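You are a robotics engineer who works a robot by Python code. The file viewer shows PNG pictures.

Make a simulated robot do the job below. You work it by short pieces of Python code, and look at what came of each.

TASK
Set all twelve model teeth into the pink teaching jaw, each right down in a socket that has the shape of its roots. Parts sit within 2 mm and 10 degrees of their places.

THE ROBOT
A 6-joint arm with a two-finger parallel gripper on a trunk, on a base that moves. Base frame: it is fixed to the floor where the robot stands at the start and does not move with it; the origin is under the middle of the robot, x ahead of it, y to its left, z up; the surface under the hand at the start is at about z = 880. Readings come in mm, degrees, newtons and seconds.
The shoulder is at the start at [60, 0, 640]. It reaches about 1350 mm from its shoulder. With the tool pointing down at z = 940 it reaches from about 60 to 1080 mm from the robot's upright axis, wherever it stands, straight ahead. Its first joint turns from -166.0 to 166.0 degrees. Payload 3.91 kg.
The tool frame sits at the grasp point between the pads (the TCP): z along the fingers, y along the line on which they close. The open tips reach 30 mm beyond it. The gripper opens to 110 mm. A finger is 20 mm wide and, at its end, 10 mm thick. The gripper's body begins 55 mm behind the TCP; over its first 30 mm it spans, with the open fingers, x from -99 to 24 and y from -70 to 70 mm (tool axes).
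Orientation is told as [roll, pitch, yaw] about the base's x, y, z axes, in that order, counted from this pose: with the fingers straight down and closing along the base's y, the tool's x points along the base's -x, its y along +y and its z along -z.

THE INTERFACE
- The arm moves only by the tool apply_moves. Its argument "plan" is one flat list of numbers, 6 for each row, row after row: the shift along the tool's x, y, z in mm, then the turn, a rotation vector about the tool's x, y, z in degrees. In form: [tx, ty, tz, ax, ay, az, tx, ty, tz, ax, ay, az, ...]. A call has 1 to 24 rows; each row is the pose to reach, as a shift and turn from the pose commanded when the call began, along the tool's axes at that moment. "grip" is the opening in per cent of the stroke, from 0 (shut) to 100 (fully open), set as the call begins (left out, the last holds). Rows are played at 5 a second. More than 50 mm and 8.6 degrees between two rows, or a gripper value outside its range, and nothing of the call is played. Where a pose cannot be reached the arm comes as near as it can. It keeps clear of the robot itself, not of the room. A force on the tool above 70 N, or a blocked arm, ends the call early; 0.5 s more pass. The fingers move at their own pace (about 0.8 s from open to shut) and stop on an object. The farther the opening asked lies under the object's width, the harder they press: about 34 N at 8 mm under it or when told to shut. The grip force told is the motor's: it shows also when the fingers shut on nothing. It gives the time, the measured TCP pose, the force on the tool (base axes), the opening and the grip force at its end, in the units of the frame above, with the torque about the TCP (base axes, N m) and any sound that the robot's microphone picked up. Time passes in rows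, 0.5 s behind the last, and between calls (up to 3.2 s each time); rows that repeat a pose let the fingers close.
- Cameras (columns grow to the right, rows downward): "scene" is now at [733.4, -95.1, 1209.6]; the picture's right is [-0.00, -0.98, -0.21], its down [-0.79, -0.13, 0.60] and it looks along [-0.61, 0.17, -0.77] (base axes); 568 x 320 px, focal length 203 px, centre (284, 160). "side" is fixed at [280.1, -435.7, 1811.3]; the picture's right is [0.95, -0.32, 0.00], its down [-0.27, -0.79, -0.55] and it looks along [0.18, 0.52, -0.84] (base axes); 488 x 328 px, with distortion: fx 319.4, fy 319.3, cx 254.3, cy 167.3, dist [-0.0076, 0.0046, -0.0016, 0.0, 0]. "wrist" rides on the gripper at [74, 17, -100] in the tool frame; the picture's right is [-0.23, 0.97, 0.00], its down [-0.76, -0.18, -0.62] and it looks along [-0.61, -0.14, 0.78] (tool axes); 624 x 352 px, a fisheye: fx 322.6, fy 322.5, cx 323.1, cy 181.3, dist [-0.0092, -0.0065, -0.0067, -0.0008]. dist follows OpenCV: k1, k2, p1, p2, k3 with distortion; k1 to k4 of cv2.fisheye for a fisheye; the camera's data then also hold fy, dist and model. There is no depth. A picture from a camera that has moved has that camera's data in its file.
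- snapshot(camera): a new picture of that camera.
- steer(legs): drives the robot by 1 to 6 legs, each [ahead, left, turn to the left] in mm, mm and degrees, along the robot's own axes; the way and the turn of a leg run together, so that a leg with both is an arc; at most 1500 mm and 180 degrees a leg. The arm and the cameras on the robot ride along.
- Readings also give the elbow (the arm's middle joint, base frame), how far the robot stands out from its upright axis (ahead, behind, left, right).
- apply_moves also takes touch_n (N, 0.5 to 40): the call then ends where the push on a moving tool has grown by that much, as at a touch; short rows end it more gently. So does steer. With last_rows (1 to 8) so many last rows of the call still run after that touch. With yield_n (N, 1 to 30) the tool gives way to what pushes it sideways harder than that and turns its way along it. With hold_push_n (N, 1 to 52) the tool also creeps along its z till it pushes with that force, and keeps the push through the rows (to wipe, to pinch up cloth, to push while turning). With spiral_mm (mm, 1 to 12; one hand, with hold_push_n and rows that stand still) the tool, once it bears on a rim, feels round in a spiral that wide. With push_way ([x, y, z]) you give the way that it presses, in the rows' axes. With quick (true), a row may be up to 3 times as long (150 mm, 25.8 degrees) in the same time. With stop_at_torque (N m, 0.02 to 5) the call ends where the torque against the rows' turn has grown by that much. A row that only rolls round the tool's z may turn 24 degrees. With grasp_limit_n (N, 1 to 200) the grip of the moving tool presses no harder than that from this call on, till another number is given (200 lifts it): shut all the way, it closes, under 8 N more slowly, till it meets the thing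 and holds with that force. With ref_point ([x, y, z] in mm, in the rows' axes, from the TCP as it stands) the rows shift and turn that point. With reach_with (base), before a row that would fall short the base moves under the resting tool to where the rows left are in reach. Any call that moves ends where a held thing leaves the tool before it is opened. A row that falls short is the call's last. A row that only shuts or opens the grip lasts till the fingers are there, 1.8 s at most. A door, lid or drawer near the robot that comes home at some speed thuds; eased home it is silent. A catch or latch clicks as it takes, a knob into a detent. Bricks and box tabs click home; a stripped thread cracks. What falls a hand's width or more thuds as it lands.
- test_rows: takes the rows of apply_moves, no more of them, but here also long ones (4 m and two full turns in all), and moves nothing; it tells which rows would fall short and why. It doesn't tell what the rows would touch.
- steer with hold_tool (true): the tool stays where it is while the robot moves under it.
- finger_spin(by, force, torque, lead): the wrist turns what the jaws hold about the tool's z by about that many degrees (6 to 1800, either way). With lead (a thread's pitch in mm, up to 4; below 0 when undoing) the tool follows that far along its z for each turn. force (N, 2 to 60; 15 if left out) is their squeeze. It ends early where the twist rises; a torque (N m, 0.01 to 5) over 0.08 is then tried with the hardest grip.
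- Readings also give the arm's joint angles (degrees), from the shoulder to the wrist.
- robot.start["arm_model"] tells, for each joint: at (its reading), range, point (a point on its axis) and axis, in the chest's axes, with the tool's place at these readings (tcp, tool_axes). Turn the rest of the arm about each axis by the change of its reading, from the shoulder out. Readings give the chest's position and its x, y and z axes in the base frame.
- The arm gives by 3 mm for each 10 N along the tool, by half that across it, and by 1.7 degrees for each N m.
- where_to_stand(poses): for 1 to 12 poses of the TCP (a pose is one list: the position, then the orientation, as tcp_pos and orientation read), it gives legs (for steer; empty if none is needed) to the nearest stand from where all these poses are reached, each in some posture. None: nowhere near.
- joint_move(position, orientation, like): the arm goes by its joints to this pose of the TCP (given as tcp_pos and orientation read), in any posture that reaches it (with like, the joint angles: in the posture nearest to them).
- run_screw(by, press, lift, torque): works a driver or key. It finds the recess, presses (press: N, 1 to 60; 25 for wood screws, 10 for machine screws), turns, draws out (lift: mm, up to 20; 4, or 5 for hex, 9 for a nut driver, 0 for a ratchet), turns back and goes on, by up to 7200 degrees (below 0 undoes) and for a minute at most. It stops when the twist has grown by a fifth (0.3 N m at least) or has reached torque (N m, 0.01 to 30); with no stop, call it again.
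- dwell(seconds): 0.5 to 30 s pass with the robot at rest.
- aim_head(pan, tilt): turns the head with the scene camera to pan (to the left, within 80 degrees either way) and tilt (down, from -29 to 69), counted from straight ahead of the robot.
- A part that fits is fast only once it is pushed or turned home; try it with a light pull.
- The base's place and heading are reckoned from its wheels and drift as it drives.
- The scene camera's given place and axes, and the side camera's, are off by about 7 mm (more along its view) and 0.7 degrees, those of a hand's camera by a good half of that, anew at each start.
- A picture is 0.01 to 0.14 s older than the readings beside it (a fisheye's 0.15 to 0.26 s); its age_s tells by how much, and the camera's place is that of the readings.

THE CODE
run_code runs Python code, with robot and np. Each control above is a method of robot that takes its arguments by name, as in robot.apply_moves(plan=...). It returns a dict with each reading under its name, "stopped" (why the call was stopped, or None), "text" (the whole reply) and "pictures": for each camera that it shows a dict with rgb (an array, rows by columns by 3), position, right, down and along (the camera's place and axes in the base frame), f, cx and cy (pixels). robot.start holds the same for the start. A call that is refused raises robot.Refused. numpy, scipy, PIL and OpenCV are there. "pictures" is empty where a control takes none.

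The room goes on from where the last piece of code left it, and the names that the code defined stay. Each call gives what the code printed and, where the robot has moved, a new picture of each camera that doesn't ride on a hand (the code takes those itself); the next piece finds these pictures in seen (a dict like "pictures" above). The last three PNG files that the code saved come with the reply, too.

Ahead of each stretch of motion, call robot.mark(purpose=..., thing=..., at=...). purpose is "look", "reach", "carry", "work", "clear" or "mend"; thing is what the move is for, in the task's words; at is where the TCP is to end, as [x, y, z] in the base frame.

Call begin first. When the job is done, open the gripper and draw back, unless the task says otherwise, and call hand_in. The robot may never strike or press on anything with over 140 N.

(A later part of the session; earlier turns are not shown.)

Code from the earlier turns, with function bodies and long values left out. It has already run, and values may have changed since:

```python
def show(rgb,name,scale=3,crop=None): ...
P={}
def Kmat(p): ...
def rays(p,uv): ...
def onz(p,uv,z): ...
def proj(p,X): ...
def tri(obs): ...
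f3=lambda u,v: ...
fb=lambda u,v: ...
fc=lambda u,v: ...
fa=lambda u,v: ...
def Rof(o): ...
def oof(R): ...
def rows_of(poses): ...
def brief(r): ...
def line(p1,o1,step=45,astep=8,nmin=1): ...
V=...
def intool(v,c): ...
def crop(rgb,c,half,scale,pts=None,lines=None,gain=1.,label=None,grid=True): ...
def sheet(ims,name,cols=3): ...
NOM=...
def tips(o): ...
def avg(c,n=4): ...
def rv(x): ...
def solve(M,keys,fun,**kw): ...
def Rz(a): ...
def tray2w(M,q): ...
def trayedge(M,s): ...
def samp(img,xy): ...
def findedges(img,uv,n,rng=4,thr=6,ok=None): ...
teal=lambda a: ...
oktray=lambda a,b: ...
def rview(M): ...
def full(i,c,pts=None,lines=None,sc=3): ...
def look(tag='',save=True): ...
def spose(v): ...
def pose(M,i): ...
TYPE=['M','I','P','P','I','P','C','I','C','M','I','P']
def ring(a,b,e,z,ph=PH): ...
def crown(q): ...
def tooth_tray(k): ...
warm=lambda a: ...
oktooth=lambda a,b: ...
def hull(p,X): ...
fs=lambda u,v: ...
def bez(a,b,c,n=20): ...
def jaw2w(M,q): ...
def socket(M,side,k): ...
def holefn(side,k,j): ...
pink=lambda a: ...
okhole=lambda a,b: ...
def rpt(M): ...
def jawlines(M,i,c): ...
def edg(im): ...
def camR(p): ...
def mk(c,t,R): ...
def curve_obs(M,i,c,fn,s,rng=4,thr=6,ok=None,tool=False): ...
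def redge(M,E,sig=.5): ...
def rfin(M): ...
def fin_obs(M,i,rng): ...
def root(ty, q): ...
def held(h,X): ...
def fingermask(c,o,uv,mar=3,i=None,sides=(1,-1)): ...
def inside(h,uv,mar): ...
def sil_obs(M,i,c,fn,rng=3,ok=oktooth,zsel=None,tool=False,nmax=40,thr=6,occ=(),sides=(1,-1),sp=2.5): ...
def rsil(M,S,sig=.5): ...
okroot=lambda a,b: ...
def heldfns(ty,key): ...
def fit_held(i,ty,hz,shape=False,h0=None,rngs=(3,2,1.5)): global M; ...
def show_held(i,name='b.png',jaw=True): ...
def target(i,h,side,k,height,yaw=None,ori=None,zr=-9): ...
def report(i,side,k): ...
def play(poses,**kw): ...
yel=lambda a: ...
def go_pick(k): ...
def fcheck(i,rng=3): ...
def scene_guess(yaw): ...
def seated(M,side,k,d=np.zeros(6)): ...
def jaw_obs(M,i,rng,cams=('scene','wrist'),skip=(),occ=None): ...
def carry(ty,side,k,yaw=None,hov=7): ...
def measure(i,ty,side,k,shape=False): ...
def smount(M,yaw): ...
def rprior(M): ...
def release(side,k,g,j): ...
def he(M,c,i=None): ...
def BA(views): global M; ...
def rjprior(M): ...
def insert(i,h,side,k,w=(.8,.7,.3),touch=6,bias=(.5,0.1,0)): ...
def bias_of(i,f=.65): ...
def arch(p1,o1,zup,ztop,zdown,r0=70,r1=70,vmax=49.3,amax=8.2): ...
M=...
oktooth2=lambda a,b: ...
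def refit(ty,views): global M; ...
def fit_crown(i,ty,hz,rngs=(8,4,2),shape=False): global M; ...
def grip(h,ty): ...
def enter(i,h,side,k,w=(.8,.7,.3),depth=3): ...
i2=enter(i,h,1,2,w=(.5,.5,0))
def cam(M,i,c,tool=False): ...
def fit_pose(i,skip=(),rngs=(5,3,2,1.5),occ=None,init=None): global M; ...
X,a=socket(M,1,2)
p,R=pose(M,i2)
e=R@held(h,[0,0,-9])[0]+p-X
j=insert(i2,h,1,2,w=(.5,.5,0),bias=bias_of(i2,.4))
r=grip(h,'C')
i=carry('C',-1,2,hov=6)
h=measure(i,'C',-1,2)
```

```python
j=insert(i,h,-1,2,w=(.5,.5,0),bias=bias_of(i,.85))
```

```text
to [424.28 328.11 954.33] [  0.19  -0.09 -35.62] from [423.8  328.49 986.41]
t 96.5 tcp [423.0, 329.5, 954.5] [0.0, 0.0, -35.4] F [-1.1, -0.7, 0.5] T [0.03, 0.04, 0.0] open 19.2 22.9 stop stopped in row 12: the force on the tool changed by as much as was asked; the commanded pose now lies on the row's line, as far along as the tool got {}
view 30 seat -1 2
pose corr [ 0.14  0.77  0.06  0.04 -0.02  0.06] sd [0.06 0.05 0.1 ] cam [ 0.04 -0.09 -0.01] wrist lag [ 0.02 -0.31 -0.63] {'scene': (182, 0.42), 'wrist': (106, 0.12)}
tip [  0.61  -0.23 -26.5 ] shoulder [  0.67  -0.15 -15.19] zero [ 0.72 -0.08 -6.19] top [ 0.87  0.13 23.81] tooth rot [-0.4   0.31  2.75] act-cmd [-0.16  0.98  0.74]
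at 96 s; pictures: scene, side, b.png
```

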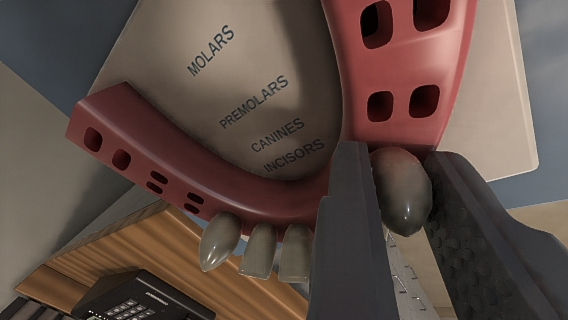

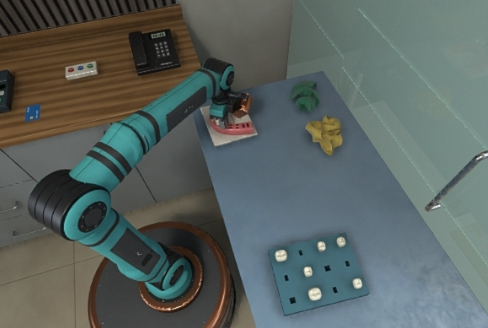

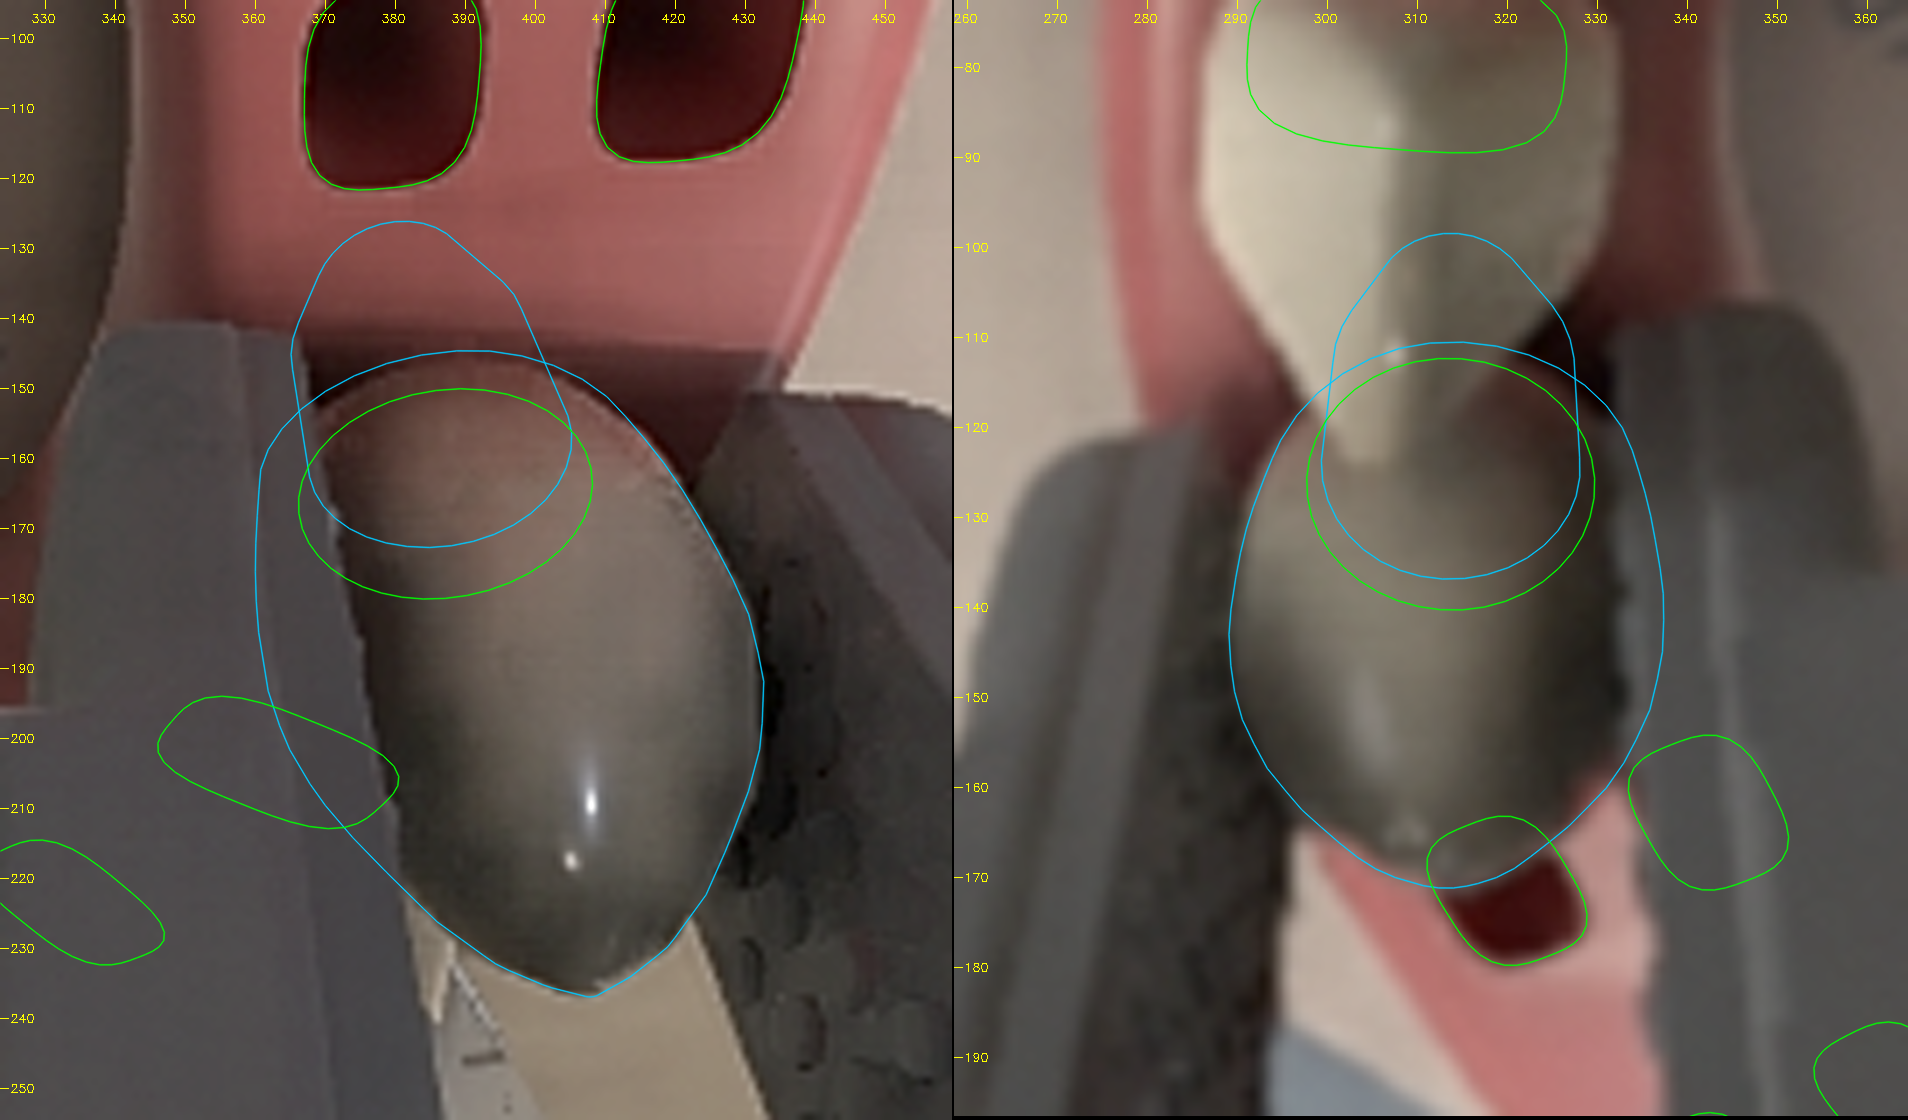

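```python
SEATOFF=np.array([-.65,1.35,0])
release(-1,2,30,j)
M['cP']=np.array([8.69,9.85,10.44,10.25,9.97,7.34,5.39,10.05,12.25,12.6,12.53,11.54,9.79,8.87,2.79,29.91])
M['cM']=np.array([13.41,15.67,16.2,16.45,14.54,12.77,10.95,11.13,14.11,15.14,15.18,14.05,11.84,9.75,2.95,28.91])
h=go_pick(2); q=len(V)-1
h=fit_crown(q,'P',25,shape=True); show_held(q,'a.png',jaw=False)
```

```text
t 97.0 tcp [423.5, 329.4, 954.3] [-0.1, 0.0, -35.4] F [0.8, -0.4, -0.3] T [0.0, 0.03, -0.01] open 33.2 0.1 stop None {'mean force': [-0.42, -0.03, 0.48]}
view 31 released -1 2
19 rows
t 101.9 tcp [559.6, -200.2, 941.6] [0.0, 0.2, -6.3] F [0.2, -0.5, -1.0] T [0.02, -0.05, -0.01] open 38.2 0.0 stop None {}
view 32 at tooth 2
scene pose - cmd [-0.65  0.05  0.36] [-0.01  0.21 -6.21]
finger check [ 0.16  0.62  0.52 -0.29  0.04]
crown [-0.07  0.61 24.92 -0.04  0.04  0.09] scene-wrist [-0.15 -1.03  0.51] rms [0.92 0.31] [51, 53]
crown [ 0.03  0.59 24.82 -0.01  0.01 -0.24] scene-wrist [ 0.03 -1.04  0.23] rms [0.44 0.24] [48, 51]
 z [ 6.    9.96 14.16 18.83 23.49 27.46 29.32] 
 a [ 8.68  9.93 10.37 10.42 10.19  7.35  3.73] 
 b [11.14 12.42 12.77 12.77 11.81 10.27  9.53] [ 2.67 29.32]
at 102 s; pictures: scene, side, c.png, a.png
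```

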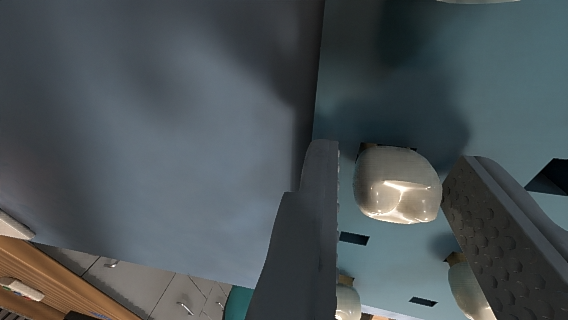

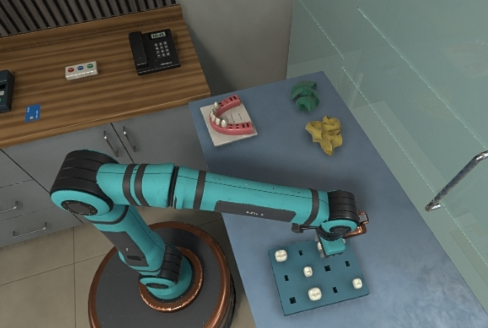

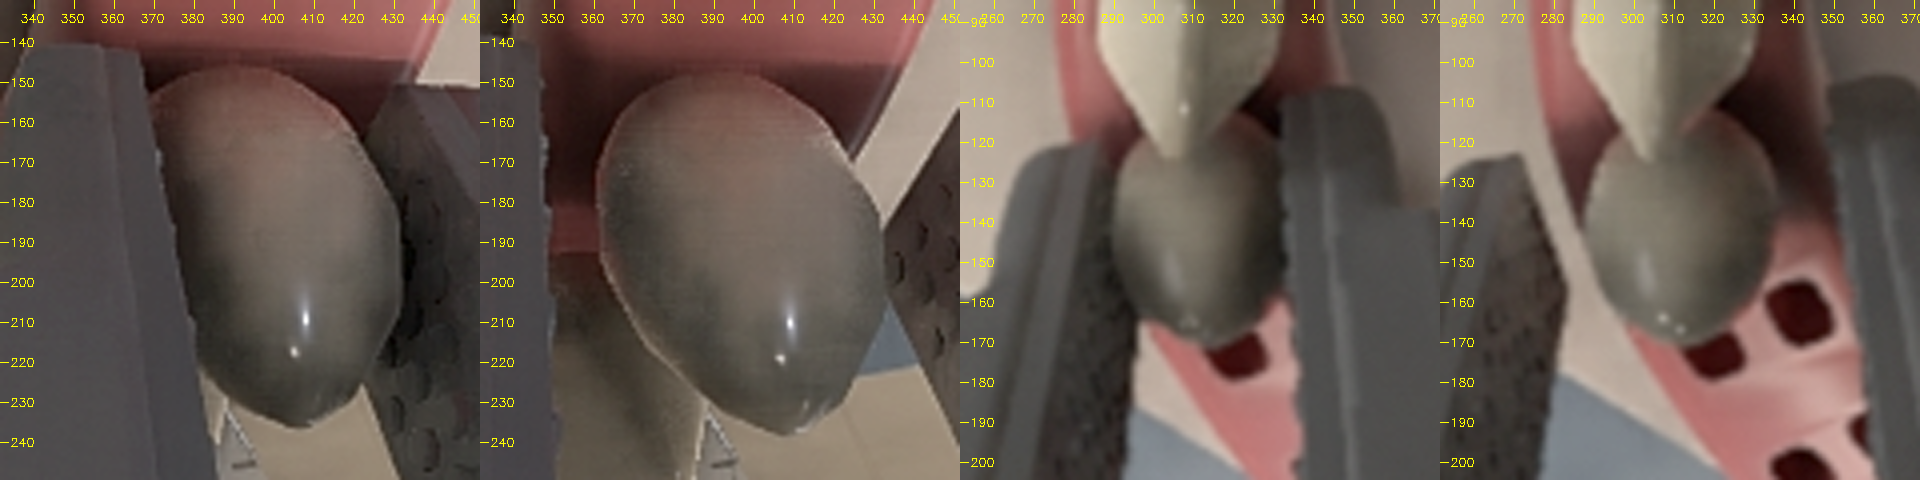

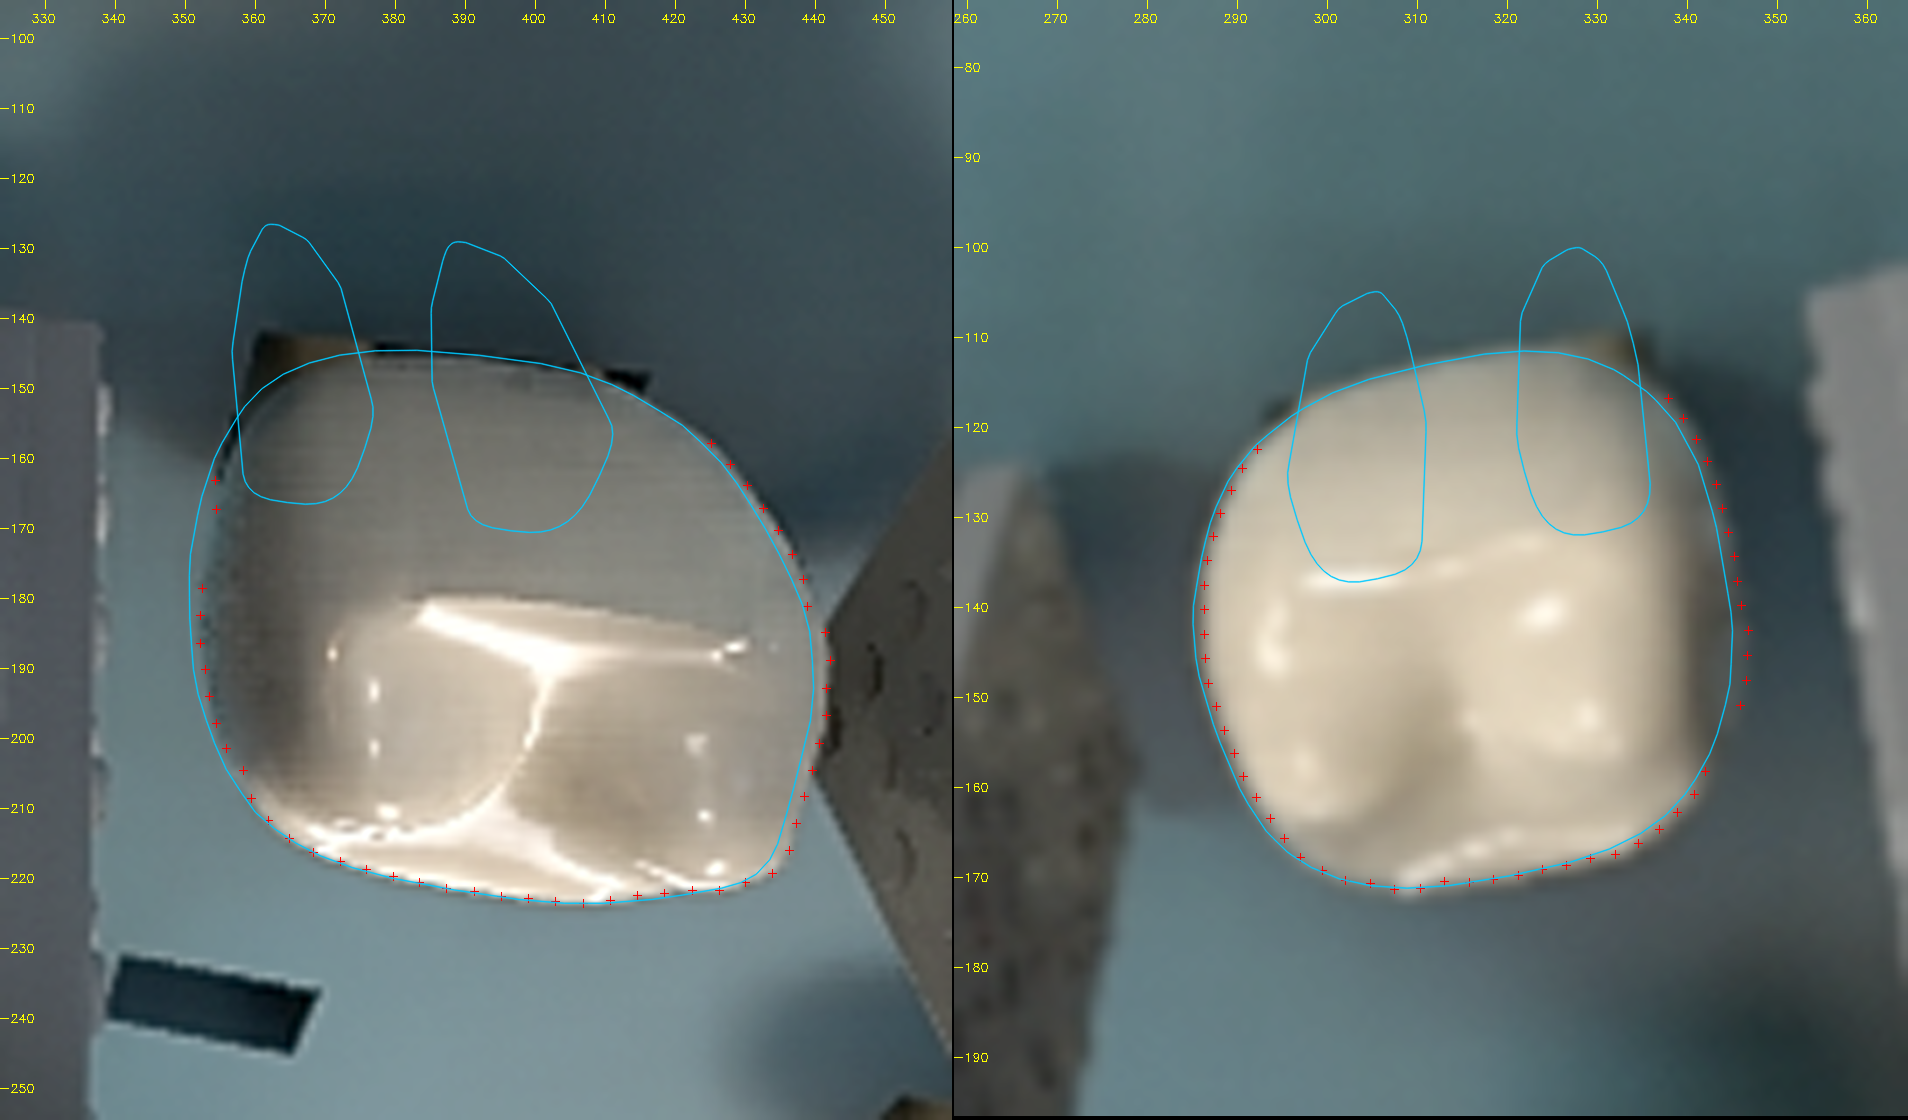

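```python
r=grip(h,'P'); assert 21<r['opening']<27
OFFJ=np.array([-.65,1.35,0.5])
i=carry('P',1,3,hov=7); h=measure(i,'P',1,3,shape=True); show(V[i]['wrist']['rgb'],'w.png',2)
```

```text
t 103.0 tcp [560.2, -200.2, 943.3] [0.1, 0.2, -6.3] F [0.0, 0.1, 0.9] T [0.03, 0.0, -0.03] open 24.0 19.8 stop None {'mean force': [-0.17, 0.06, 0.57]}
21 rows
t 108.2 tcp [441.3, 436.9, 989.1] [0.0, -0.1, 25.5] F [0.4, 0.1, 0.1] T [-0.02, 0.01, -0.04] open 24.0 19.8 stop None {}
view 33 hover 1 3
pose corr [-0.46 -0.24 -0.4  -0.    0.01 -0.03] sd [0.11 0.06 0.14] cam [0.02 0.02 0.01] wrist lag [-0.12  1.32 -0.2 ] {'scene': (122, 0.31), 'wrist': (139, 0.21)}
held [-0.17  0.04 25.56 -0.03  0.64  0.53] sd [0.08 0.07 0.11 0.22 0.22 0.49] tip [ 0.23  0.06 60.81] n [28, 23, 24, 31, 11, 10] rms [0.43 0.16 0.26 0.39 0.39 0.29]
root [ 4.55  3.2   4.47  3.12  2.91  2.48  1.46  1.23  8.57 21.26  3.2   6.25]
tip [-0.04 -0.52  6.69] shoulder [ 0.08 -0.54 18.95] zero [ 0.16 -0.56 27.95] top [ 0.45 -0.61 57.94] tooth rot [ 0.09  0.54 -0.5 ] act-cmd [-0.51  0.75  0.4 ]
at 108 s; pictures: scene, side, b.png, w.png
```

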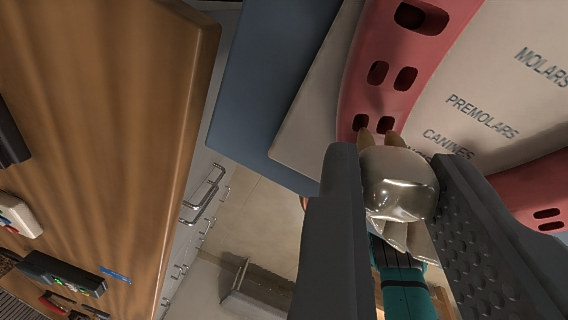

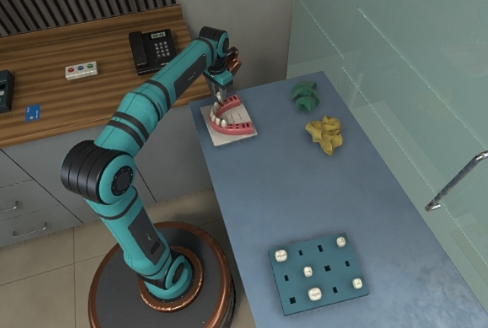

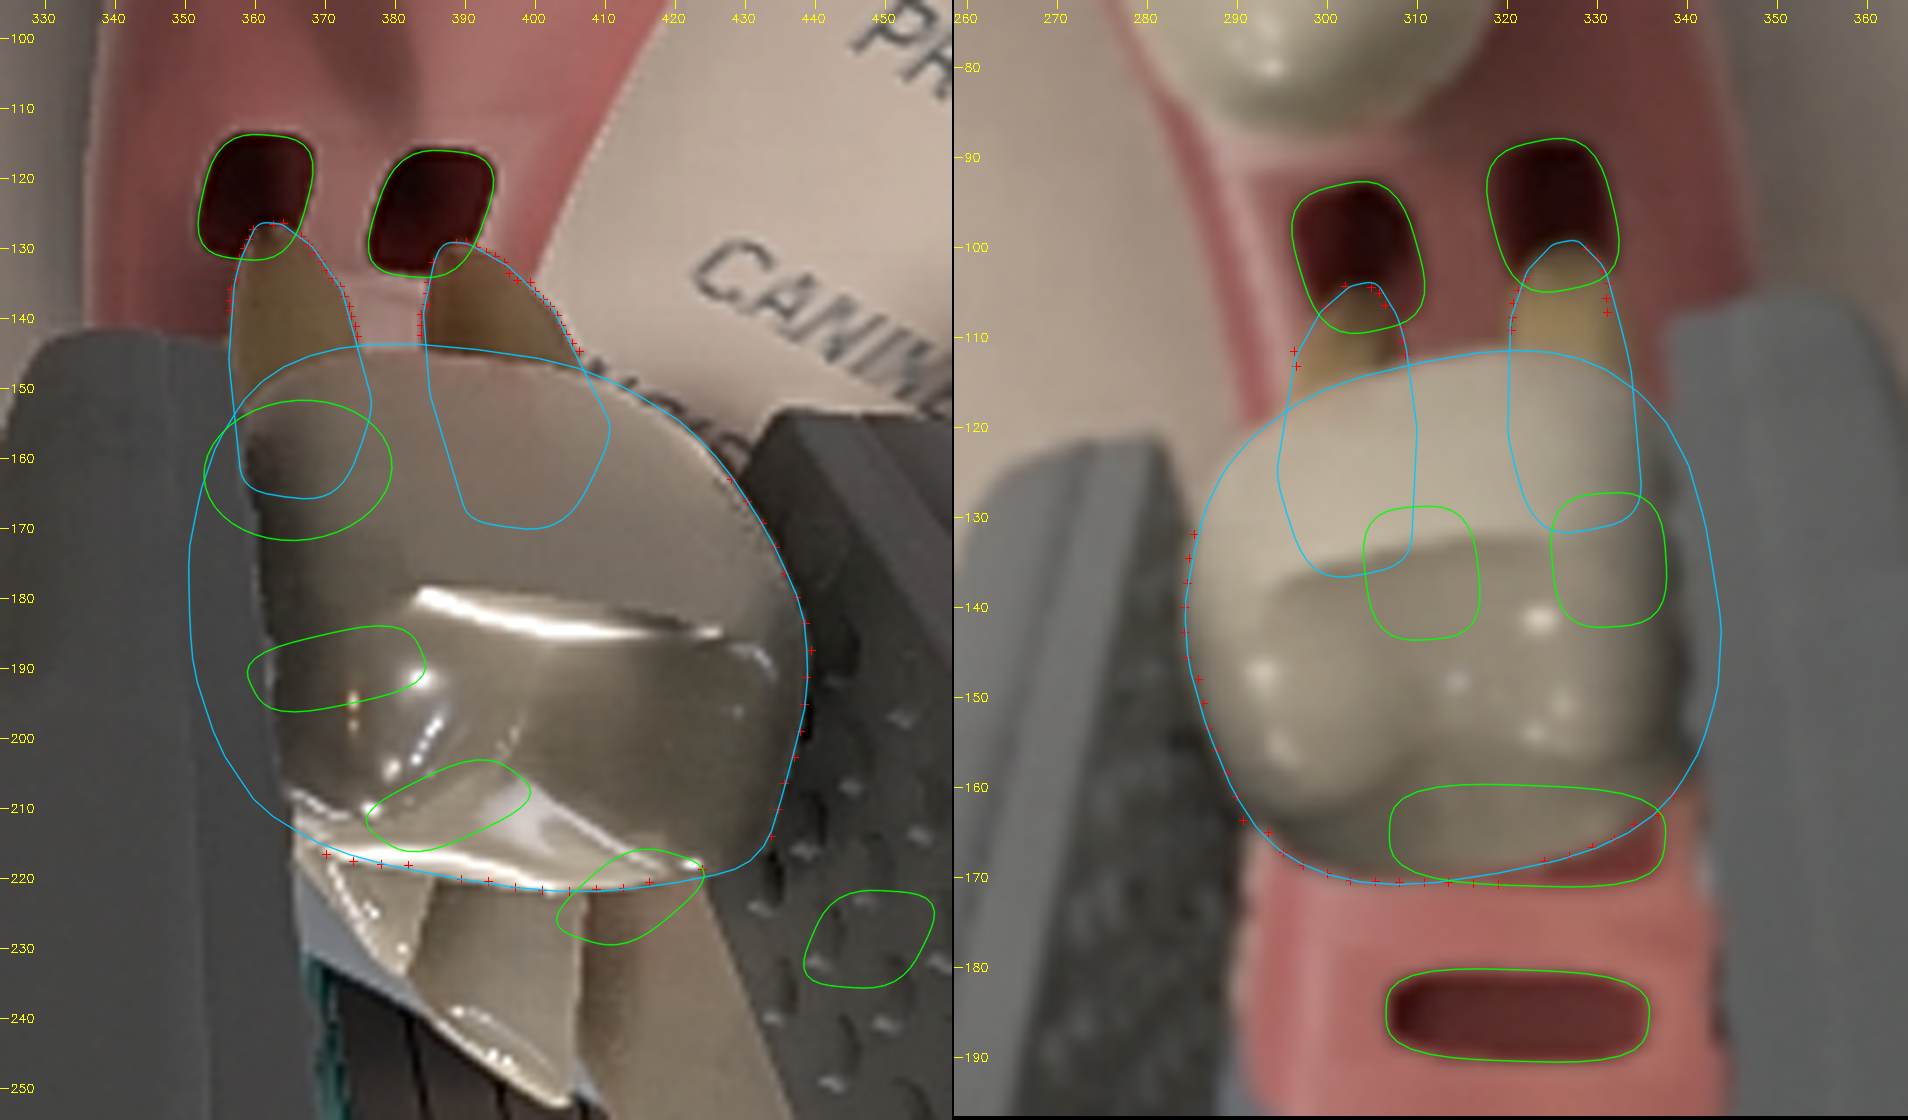

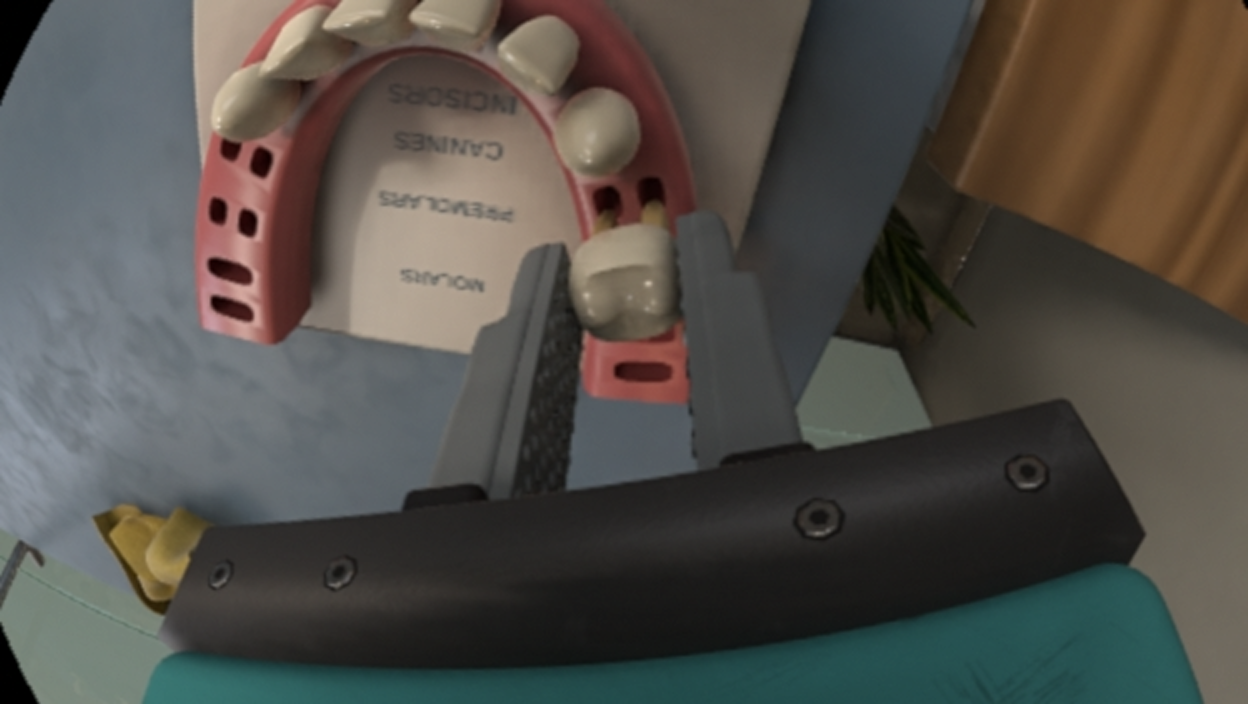

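```python
j=insert(i,h,1,3,w=(.6,.6,.5),bias=bias_of(i,.9))
```

```text
to [442.06 435.44 953.75] [-0.05 -0.33 25.84] from [442.51 435.6  988.7 ]
t 111.0 tcp [441.1, 437.3, 954.4] [-0.1, -0.1, 25.5] F [0.3, -1.8, 0.9] T [-0.02, 0.0, -0.01] open 24.0 20.5 stop stopped in row 12: the force on the tool changed by as much as was asked; the commanded pose now lies on the row's line, as far along as the tool got {}
view 34 seat 1 3
pose corr [-0.61 -0.26 -0.27 -0.03  0.02 -0.05] sd [0.07 0.09 0.13] cam [-0.01 -0.01  0.02] wrist lag [ 0.02 -0.04  0.12] {'scene': (53, 0.59), 'wrist': (102, 0.17)}
tip [ -0.34  -0.37 -28.13] shoulder [ -0.22  -0.37 -15.88] zero [-0.13 -0.37 -6.88] top [ 0.18 -0.36 23.12] tooth rot [-0.01  0.59 -0.53] act-cmd [-0.39  1.04  0.38]
at 111 s; pictures: scene, side, b.png
```

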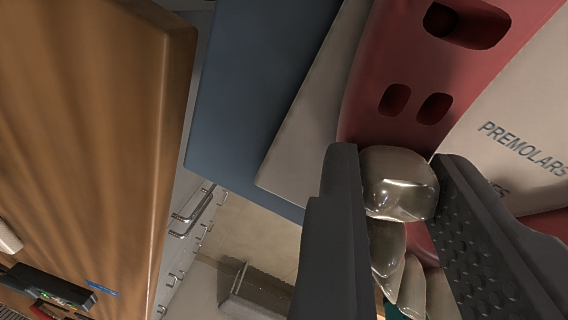

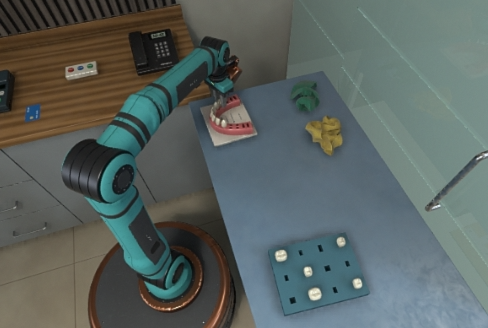

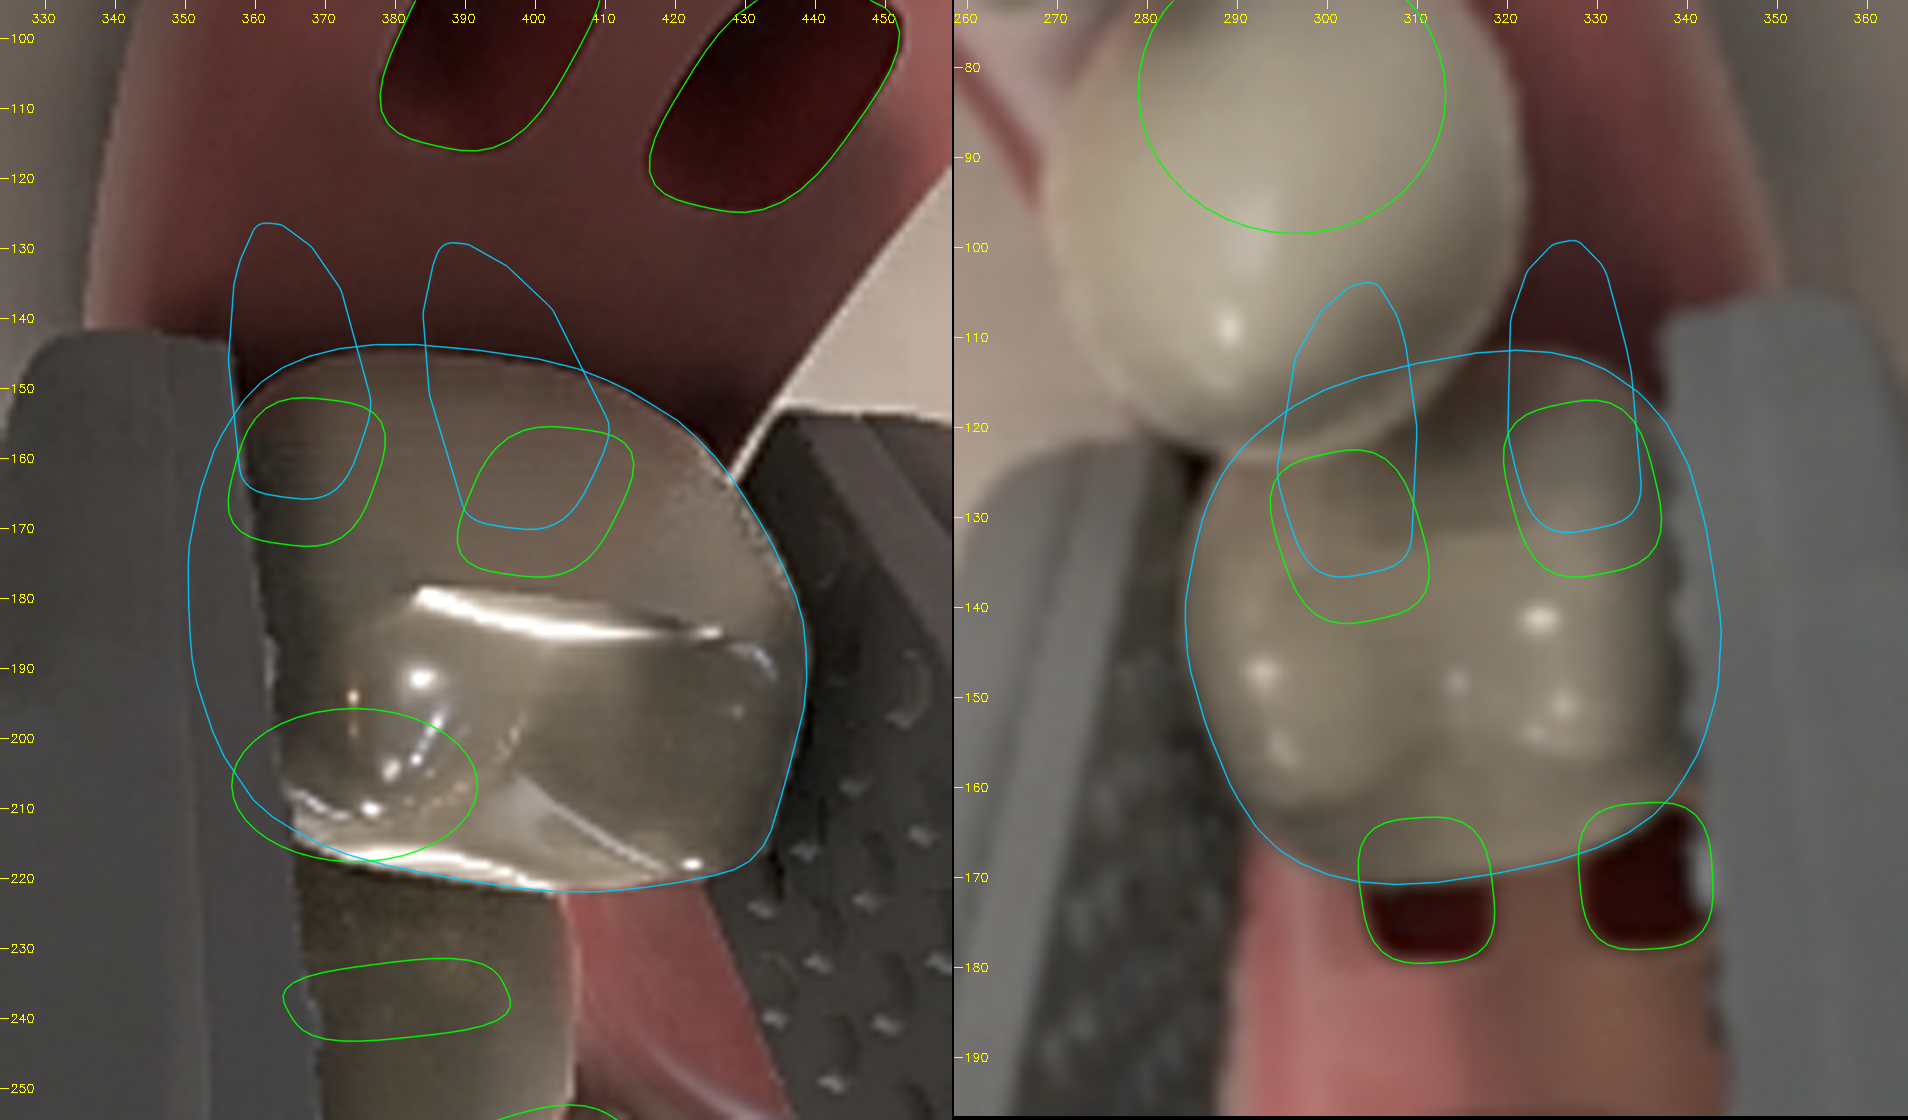

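```python
def fetch(k,side,s,shape=False):
    ty=TYPE[k]; h=go_pick(k)
    assert abs(h[1])<2 and abs(h[0])<2.5 and 23.3<h[2]<27, 'tooth not where expected'
    r=grip(h,ty); lo,hi={'P':(21,27),'M':(26,33)}[ty]; assert lo<r['opening']<hi
    i=carry(ty,side,s,hov=6); h=measure(i,ty,side,s,shape=shape); show(V[i]['wrist']['rgb'],'a.png',2); return i,h
release(1,3,35,j)
i,h=fetch(5,-1,3)
```

```text
t 111.6 tcp [441.6, 437.0, 953.9] [-0.1, -0.1, 25.7] F [-0.3, 0.9, 0.2] T [0.0, 0.01, -0.05] open 37.9 0.0 stop None {'mean force': [0.14, 0.04, 0.79]}
view 35 released 1 3
22 rows
t 117.0 tcp [493.3, -255.1, 942.6] [-0.3, 0.1, -6.0] F [0.7, 0.5, -0.7] T [-0.03, 0.0, 0.01] open 37.9 0.0 stop None {}
view 36 at tooth 5
scene pose - cmd [-0.68 -0.59  1.53] [-0.24  0.06 -6.03]
finger check [-0.13  0.66  0.36 -0.16 -0.01]
crown [ 0.42  1.76 25.93 -0.    0.01 -0.33] scene-wrist [-0.1  -1.5   0.26] rms [0.52 0.3 ] [49, 53]
t 117.8 tcp [493.3, -253.6, 941.5] [-0.3, 0.2, -6.0] F [-0.1, -1.9, 0.7] T [-0.06, -0.02, 0.0] open 24.0 22.5 stop None {}
20 rows
t 122.9 tcp [445.3, 316.5, 988.1] [0.0, -0.2, -23.0] F [0.0, 0.1, -0.3] T [-0.03, 0.01, -0.02] open 23.9 21.9 stop None {}
view 37 hover -1 3
pose corr [-0.17  0.77 -0.05  0.09  0.02 -0.01] sd [0.11 0.1  0.13] cam [-0.   -0.08  0.01] wrist lag [-0.04  0.68 -0.66] {'scene': (167, 0.26), 'wrist': (98, 0.13)}
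held [ 0.11 -0.13 25.89 -0.41  0.42  0.16] sd [0.09 0.07 0.09 0.15 0.18 0.45] tip [ 0.37  0.13 61.14] n [29, 23, 25, 29, 15, 7] rms [0.45 0.36 0.3  0.37 0.47 0.43]
tip [ 1.2  -0.29  5.64] shoulder [ 1.27 -0.36 17.9 ] zero [ 1.32 -0.42 26.9 ] top [ 1.48 -0.6  56.9 ] tooth rot [ 0.35  0.31 -0.26] act-cmd [0.35 0.41 1.03]
at 123 s; pictures: scene, side, c.png, b.png, a.png
```

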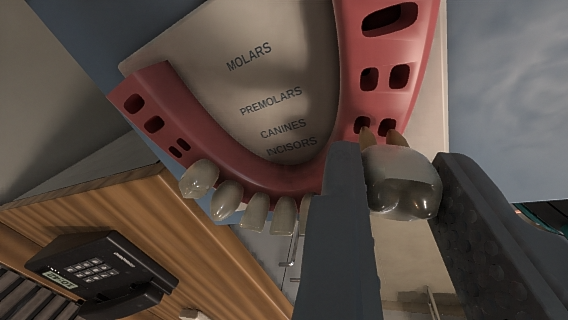

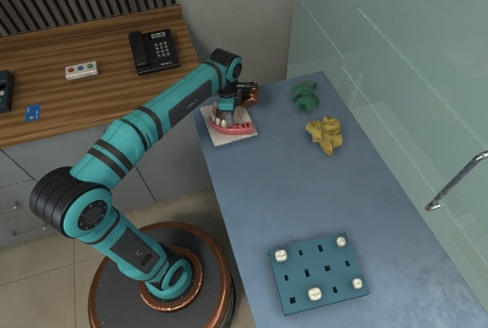

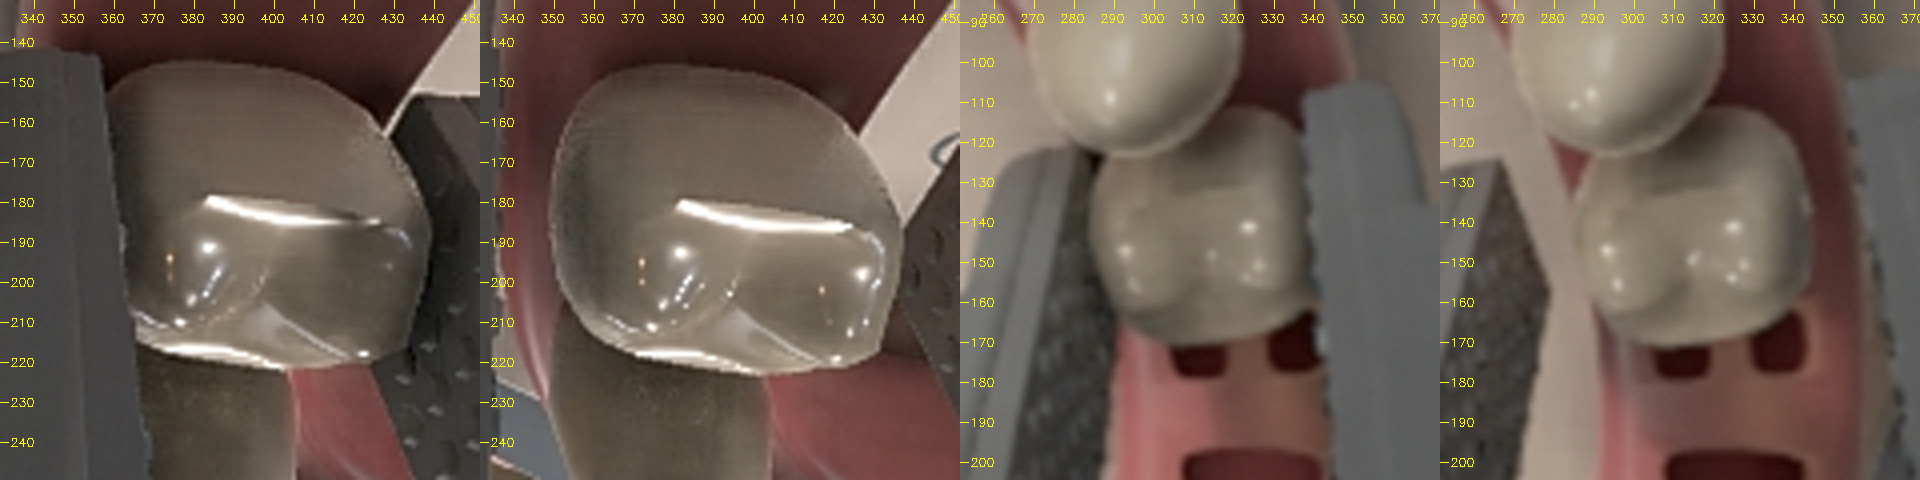

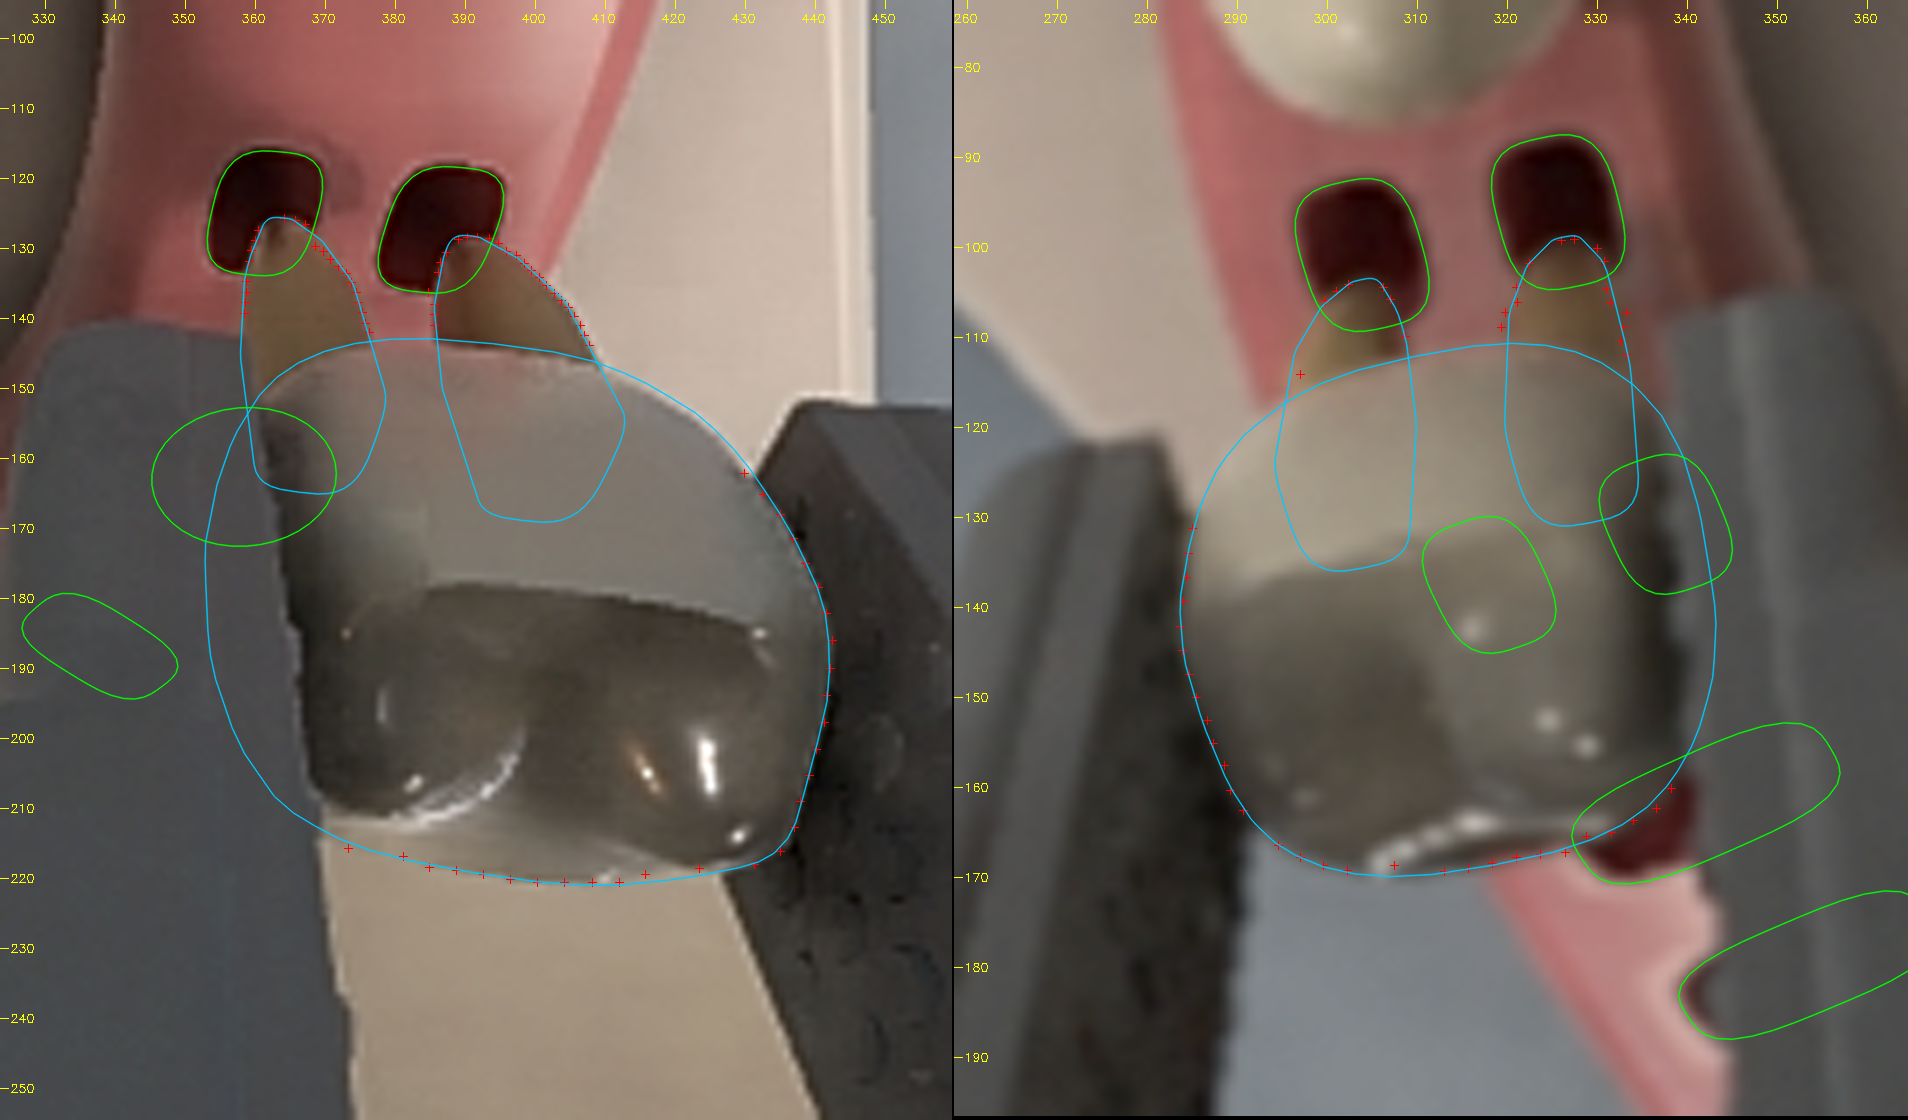

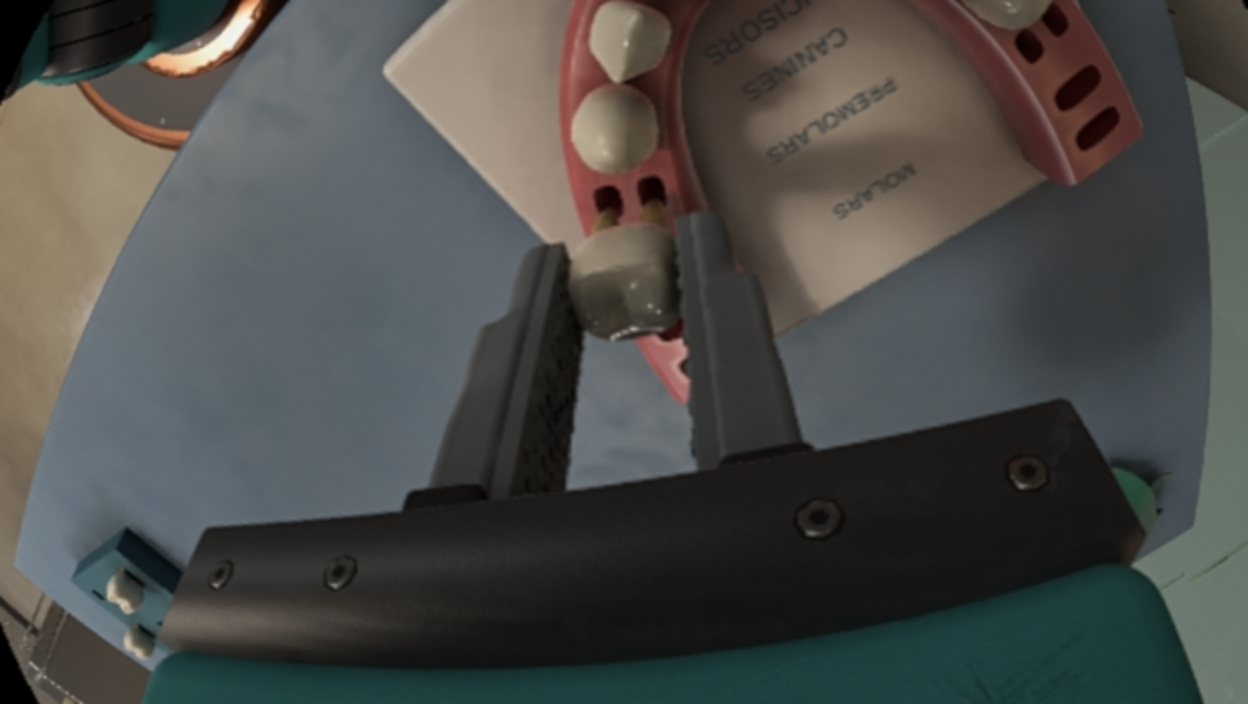

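```python
SEATOFF=np.array([-.3,1.0,0])
j=insert(i,h,-1,3,w=(.6,.6,.5),bias=bias_of(i,.75))
```

```text
to [444.74 317.3  953.45] [ -0.21  -0.19 -22.7 ] from [445.37 316.67 987.35]
t 125.6 tcp [443.5, 317.7, 954.5] [-0.1, -0.3, -23.0] F [0.5, -1.3, 1.7] T [0.01, -0.02, 0.0] open 23.9 21.9 stop stopped in row 11: the force on the tool changed by as much as was asked; the commanded pose now lies on the row's line, as far along as the tool got {}
view 38 seat -1 3
pose corr [-0.1   0.78  0.    0.08 -0.01  0.04] sd [0.07 0.06 0.11] cam [ 0.04 -0.06 -0.01] wrist lag [ 0.02 -0.38 -0.49] {'scene': (134, 0.38), 'wrist': (75, 0.15)}
tip [ -0.29  -0.16 -27.94] shoulder [ -0.24  -0.23 -15.68] zero [-0.2  -0.28 -6.68] top [-0.08 -0.45 23.32] tooth rot [ 0.32  0.23 -0.2 ] act-cmd [-0.42  0.55  0.8 ]
at 126 s; pictures: scene, side, b.png
```

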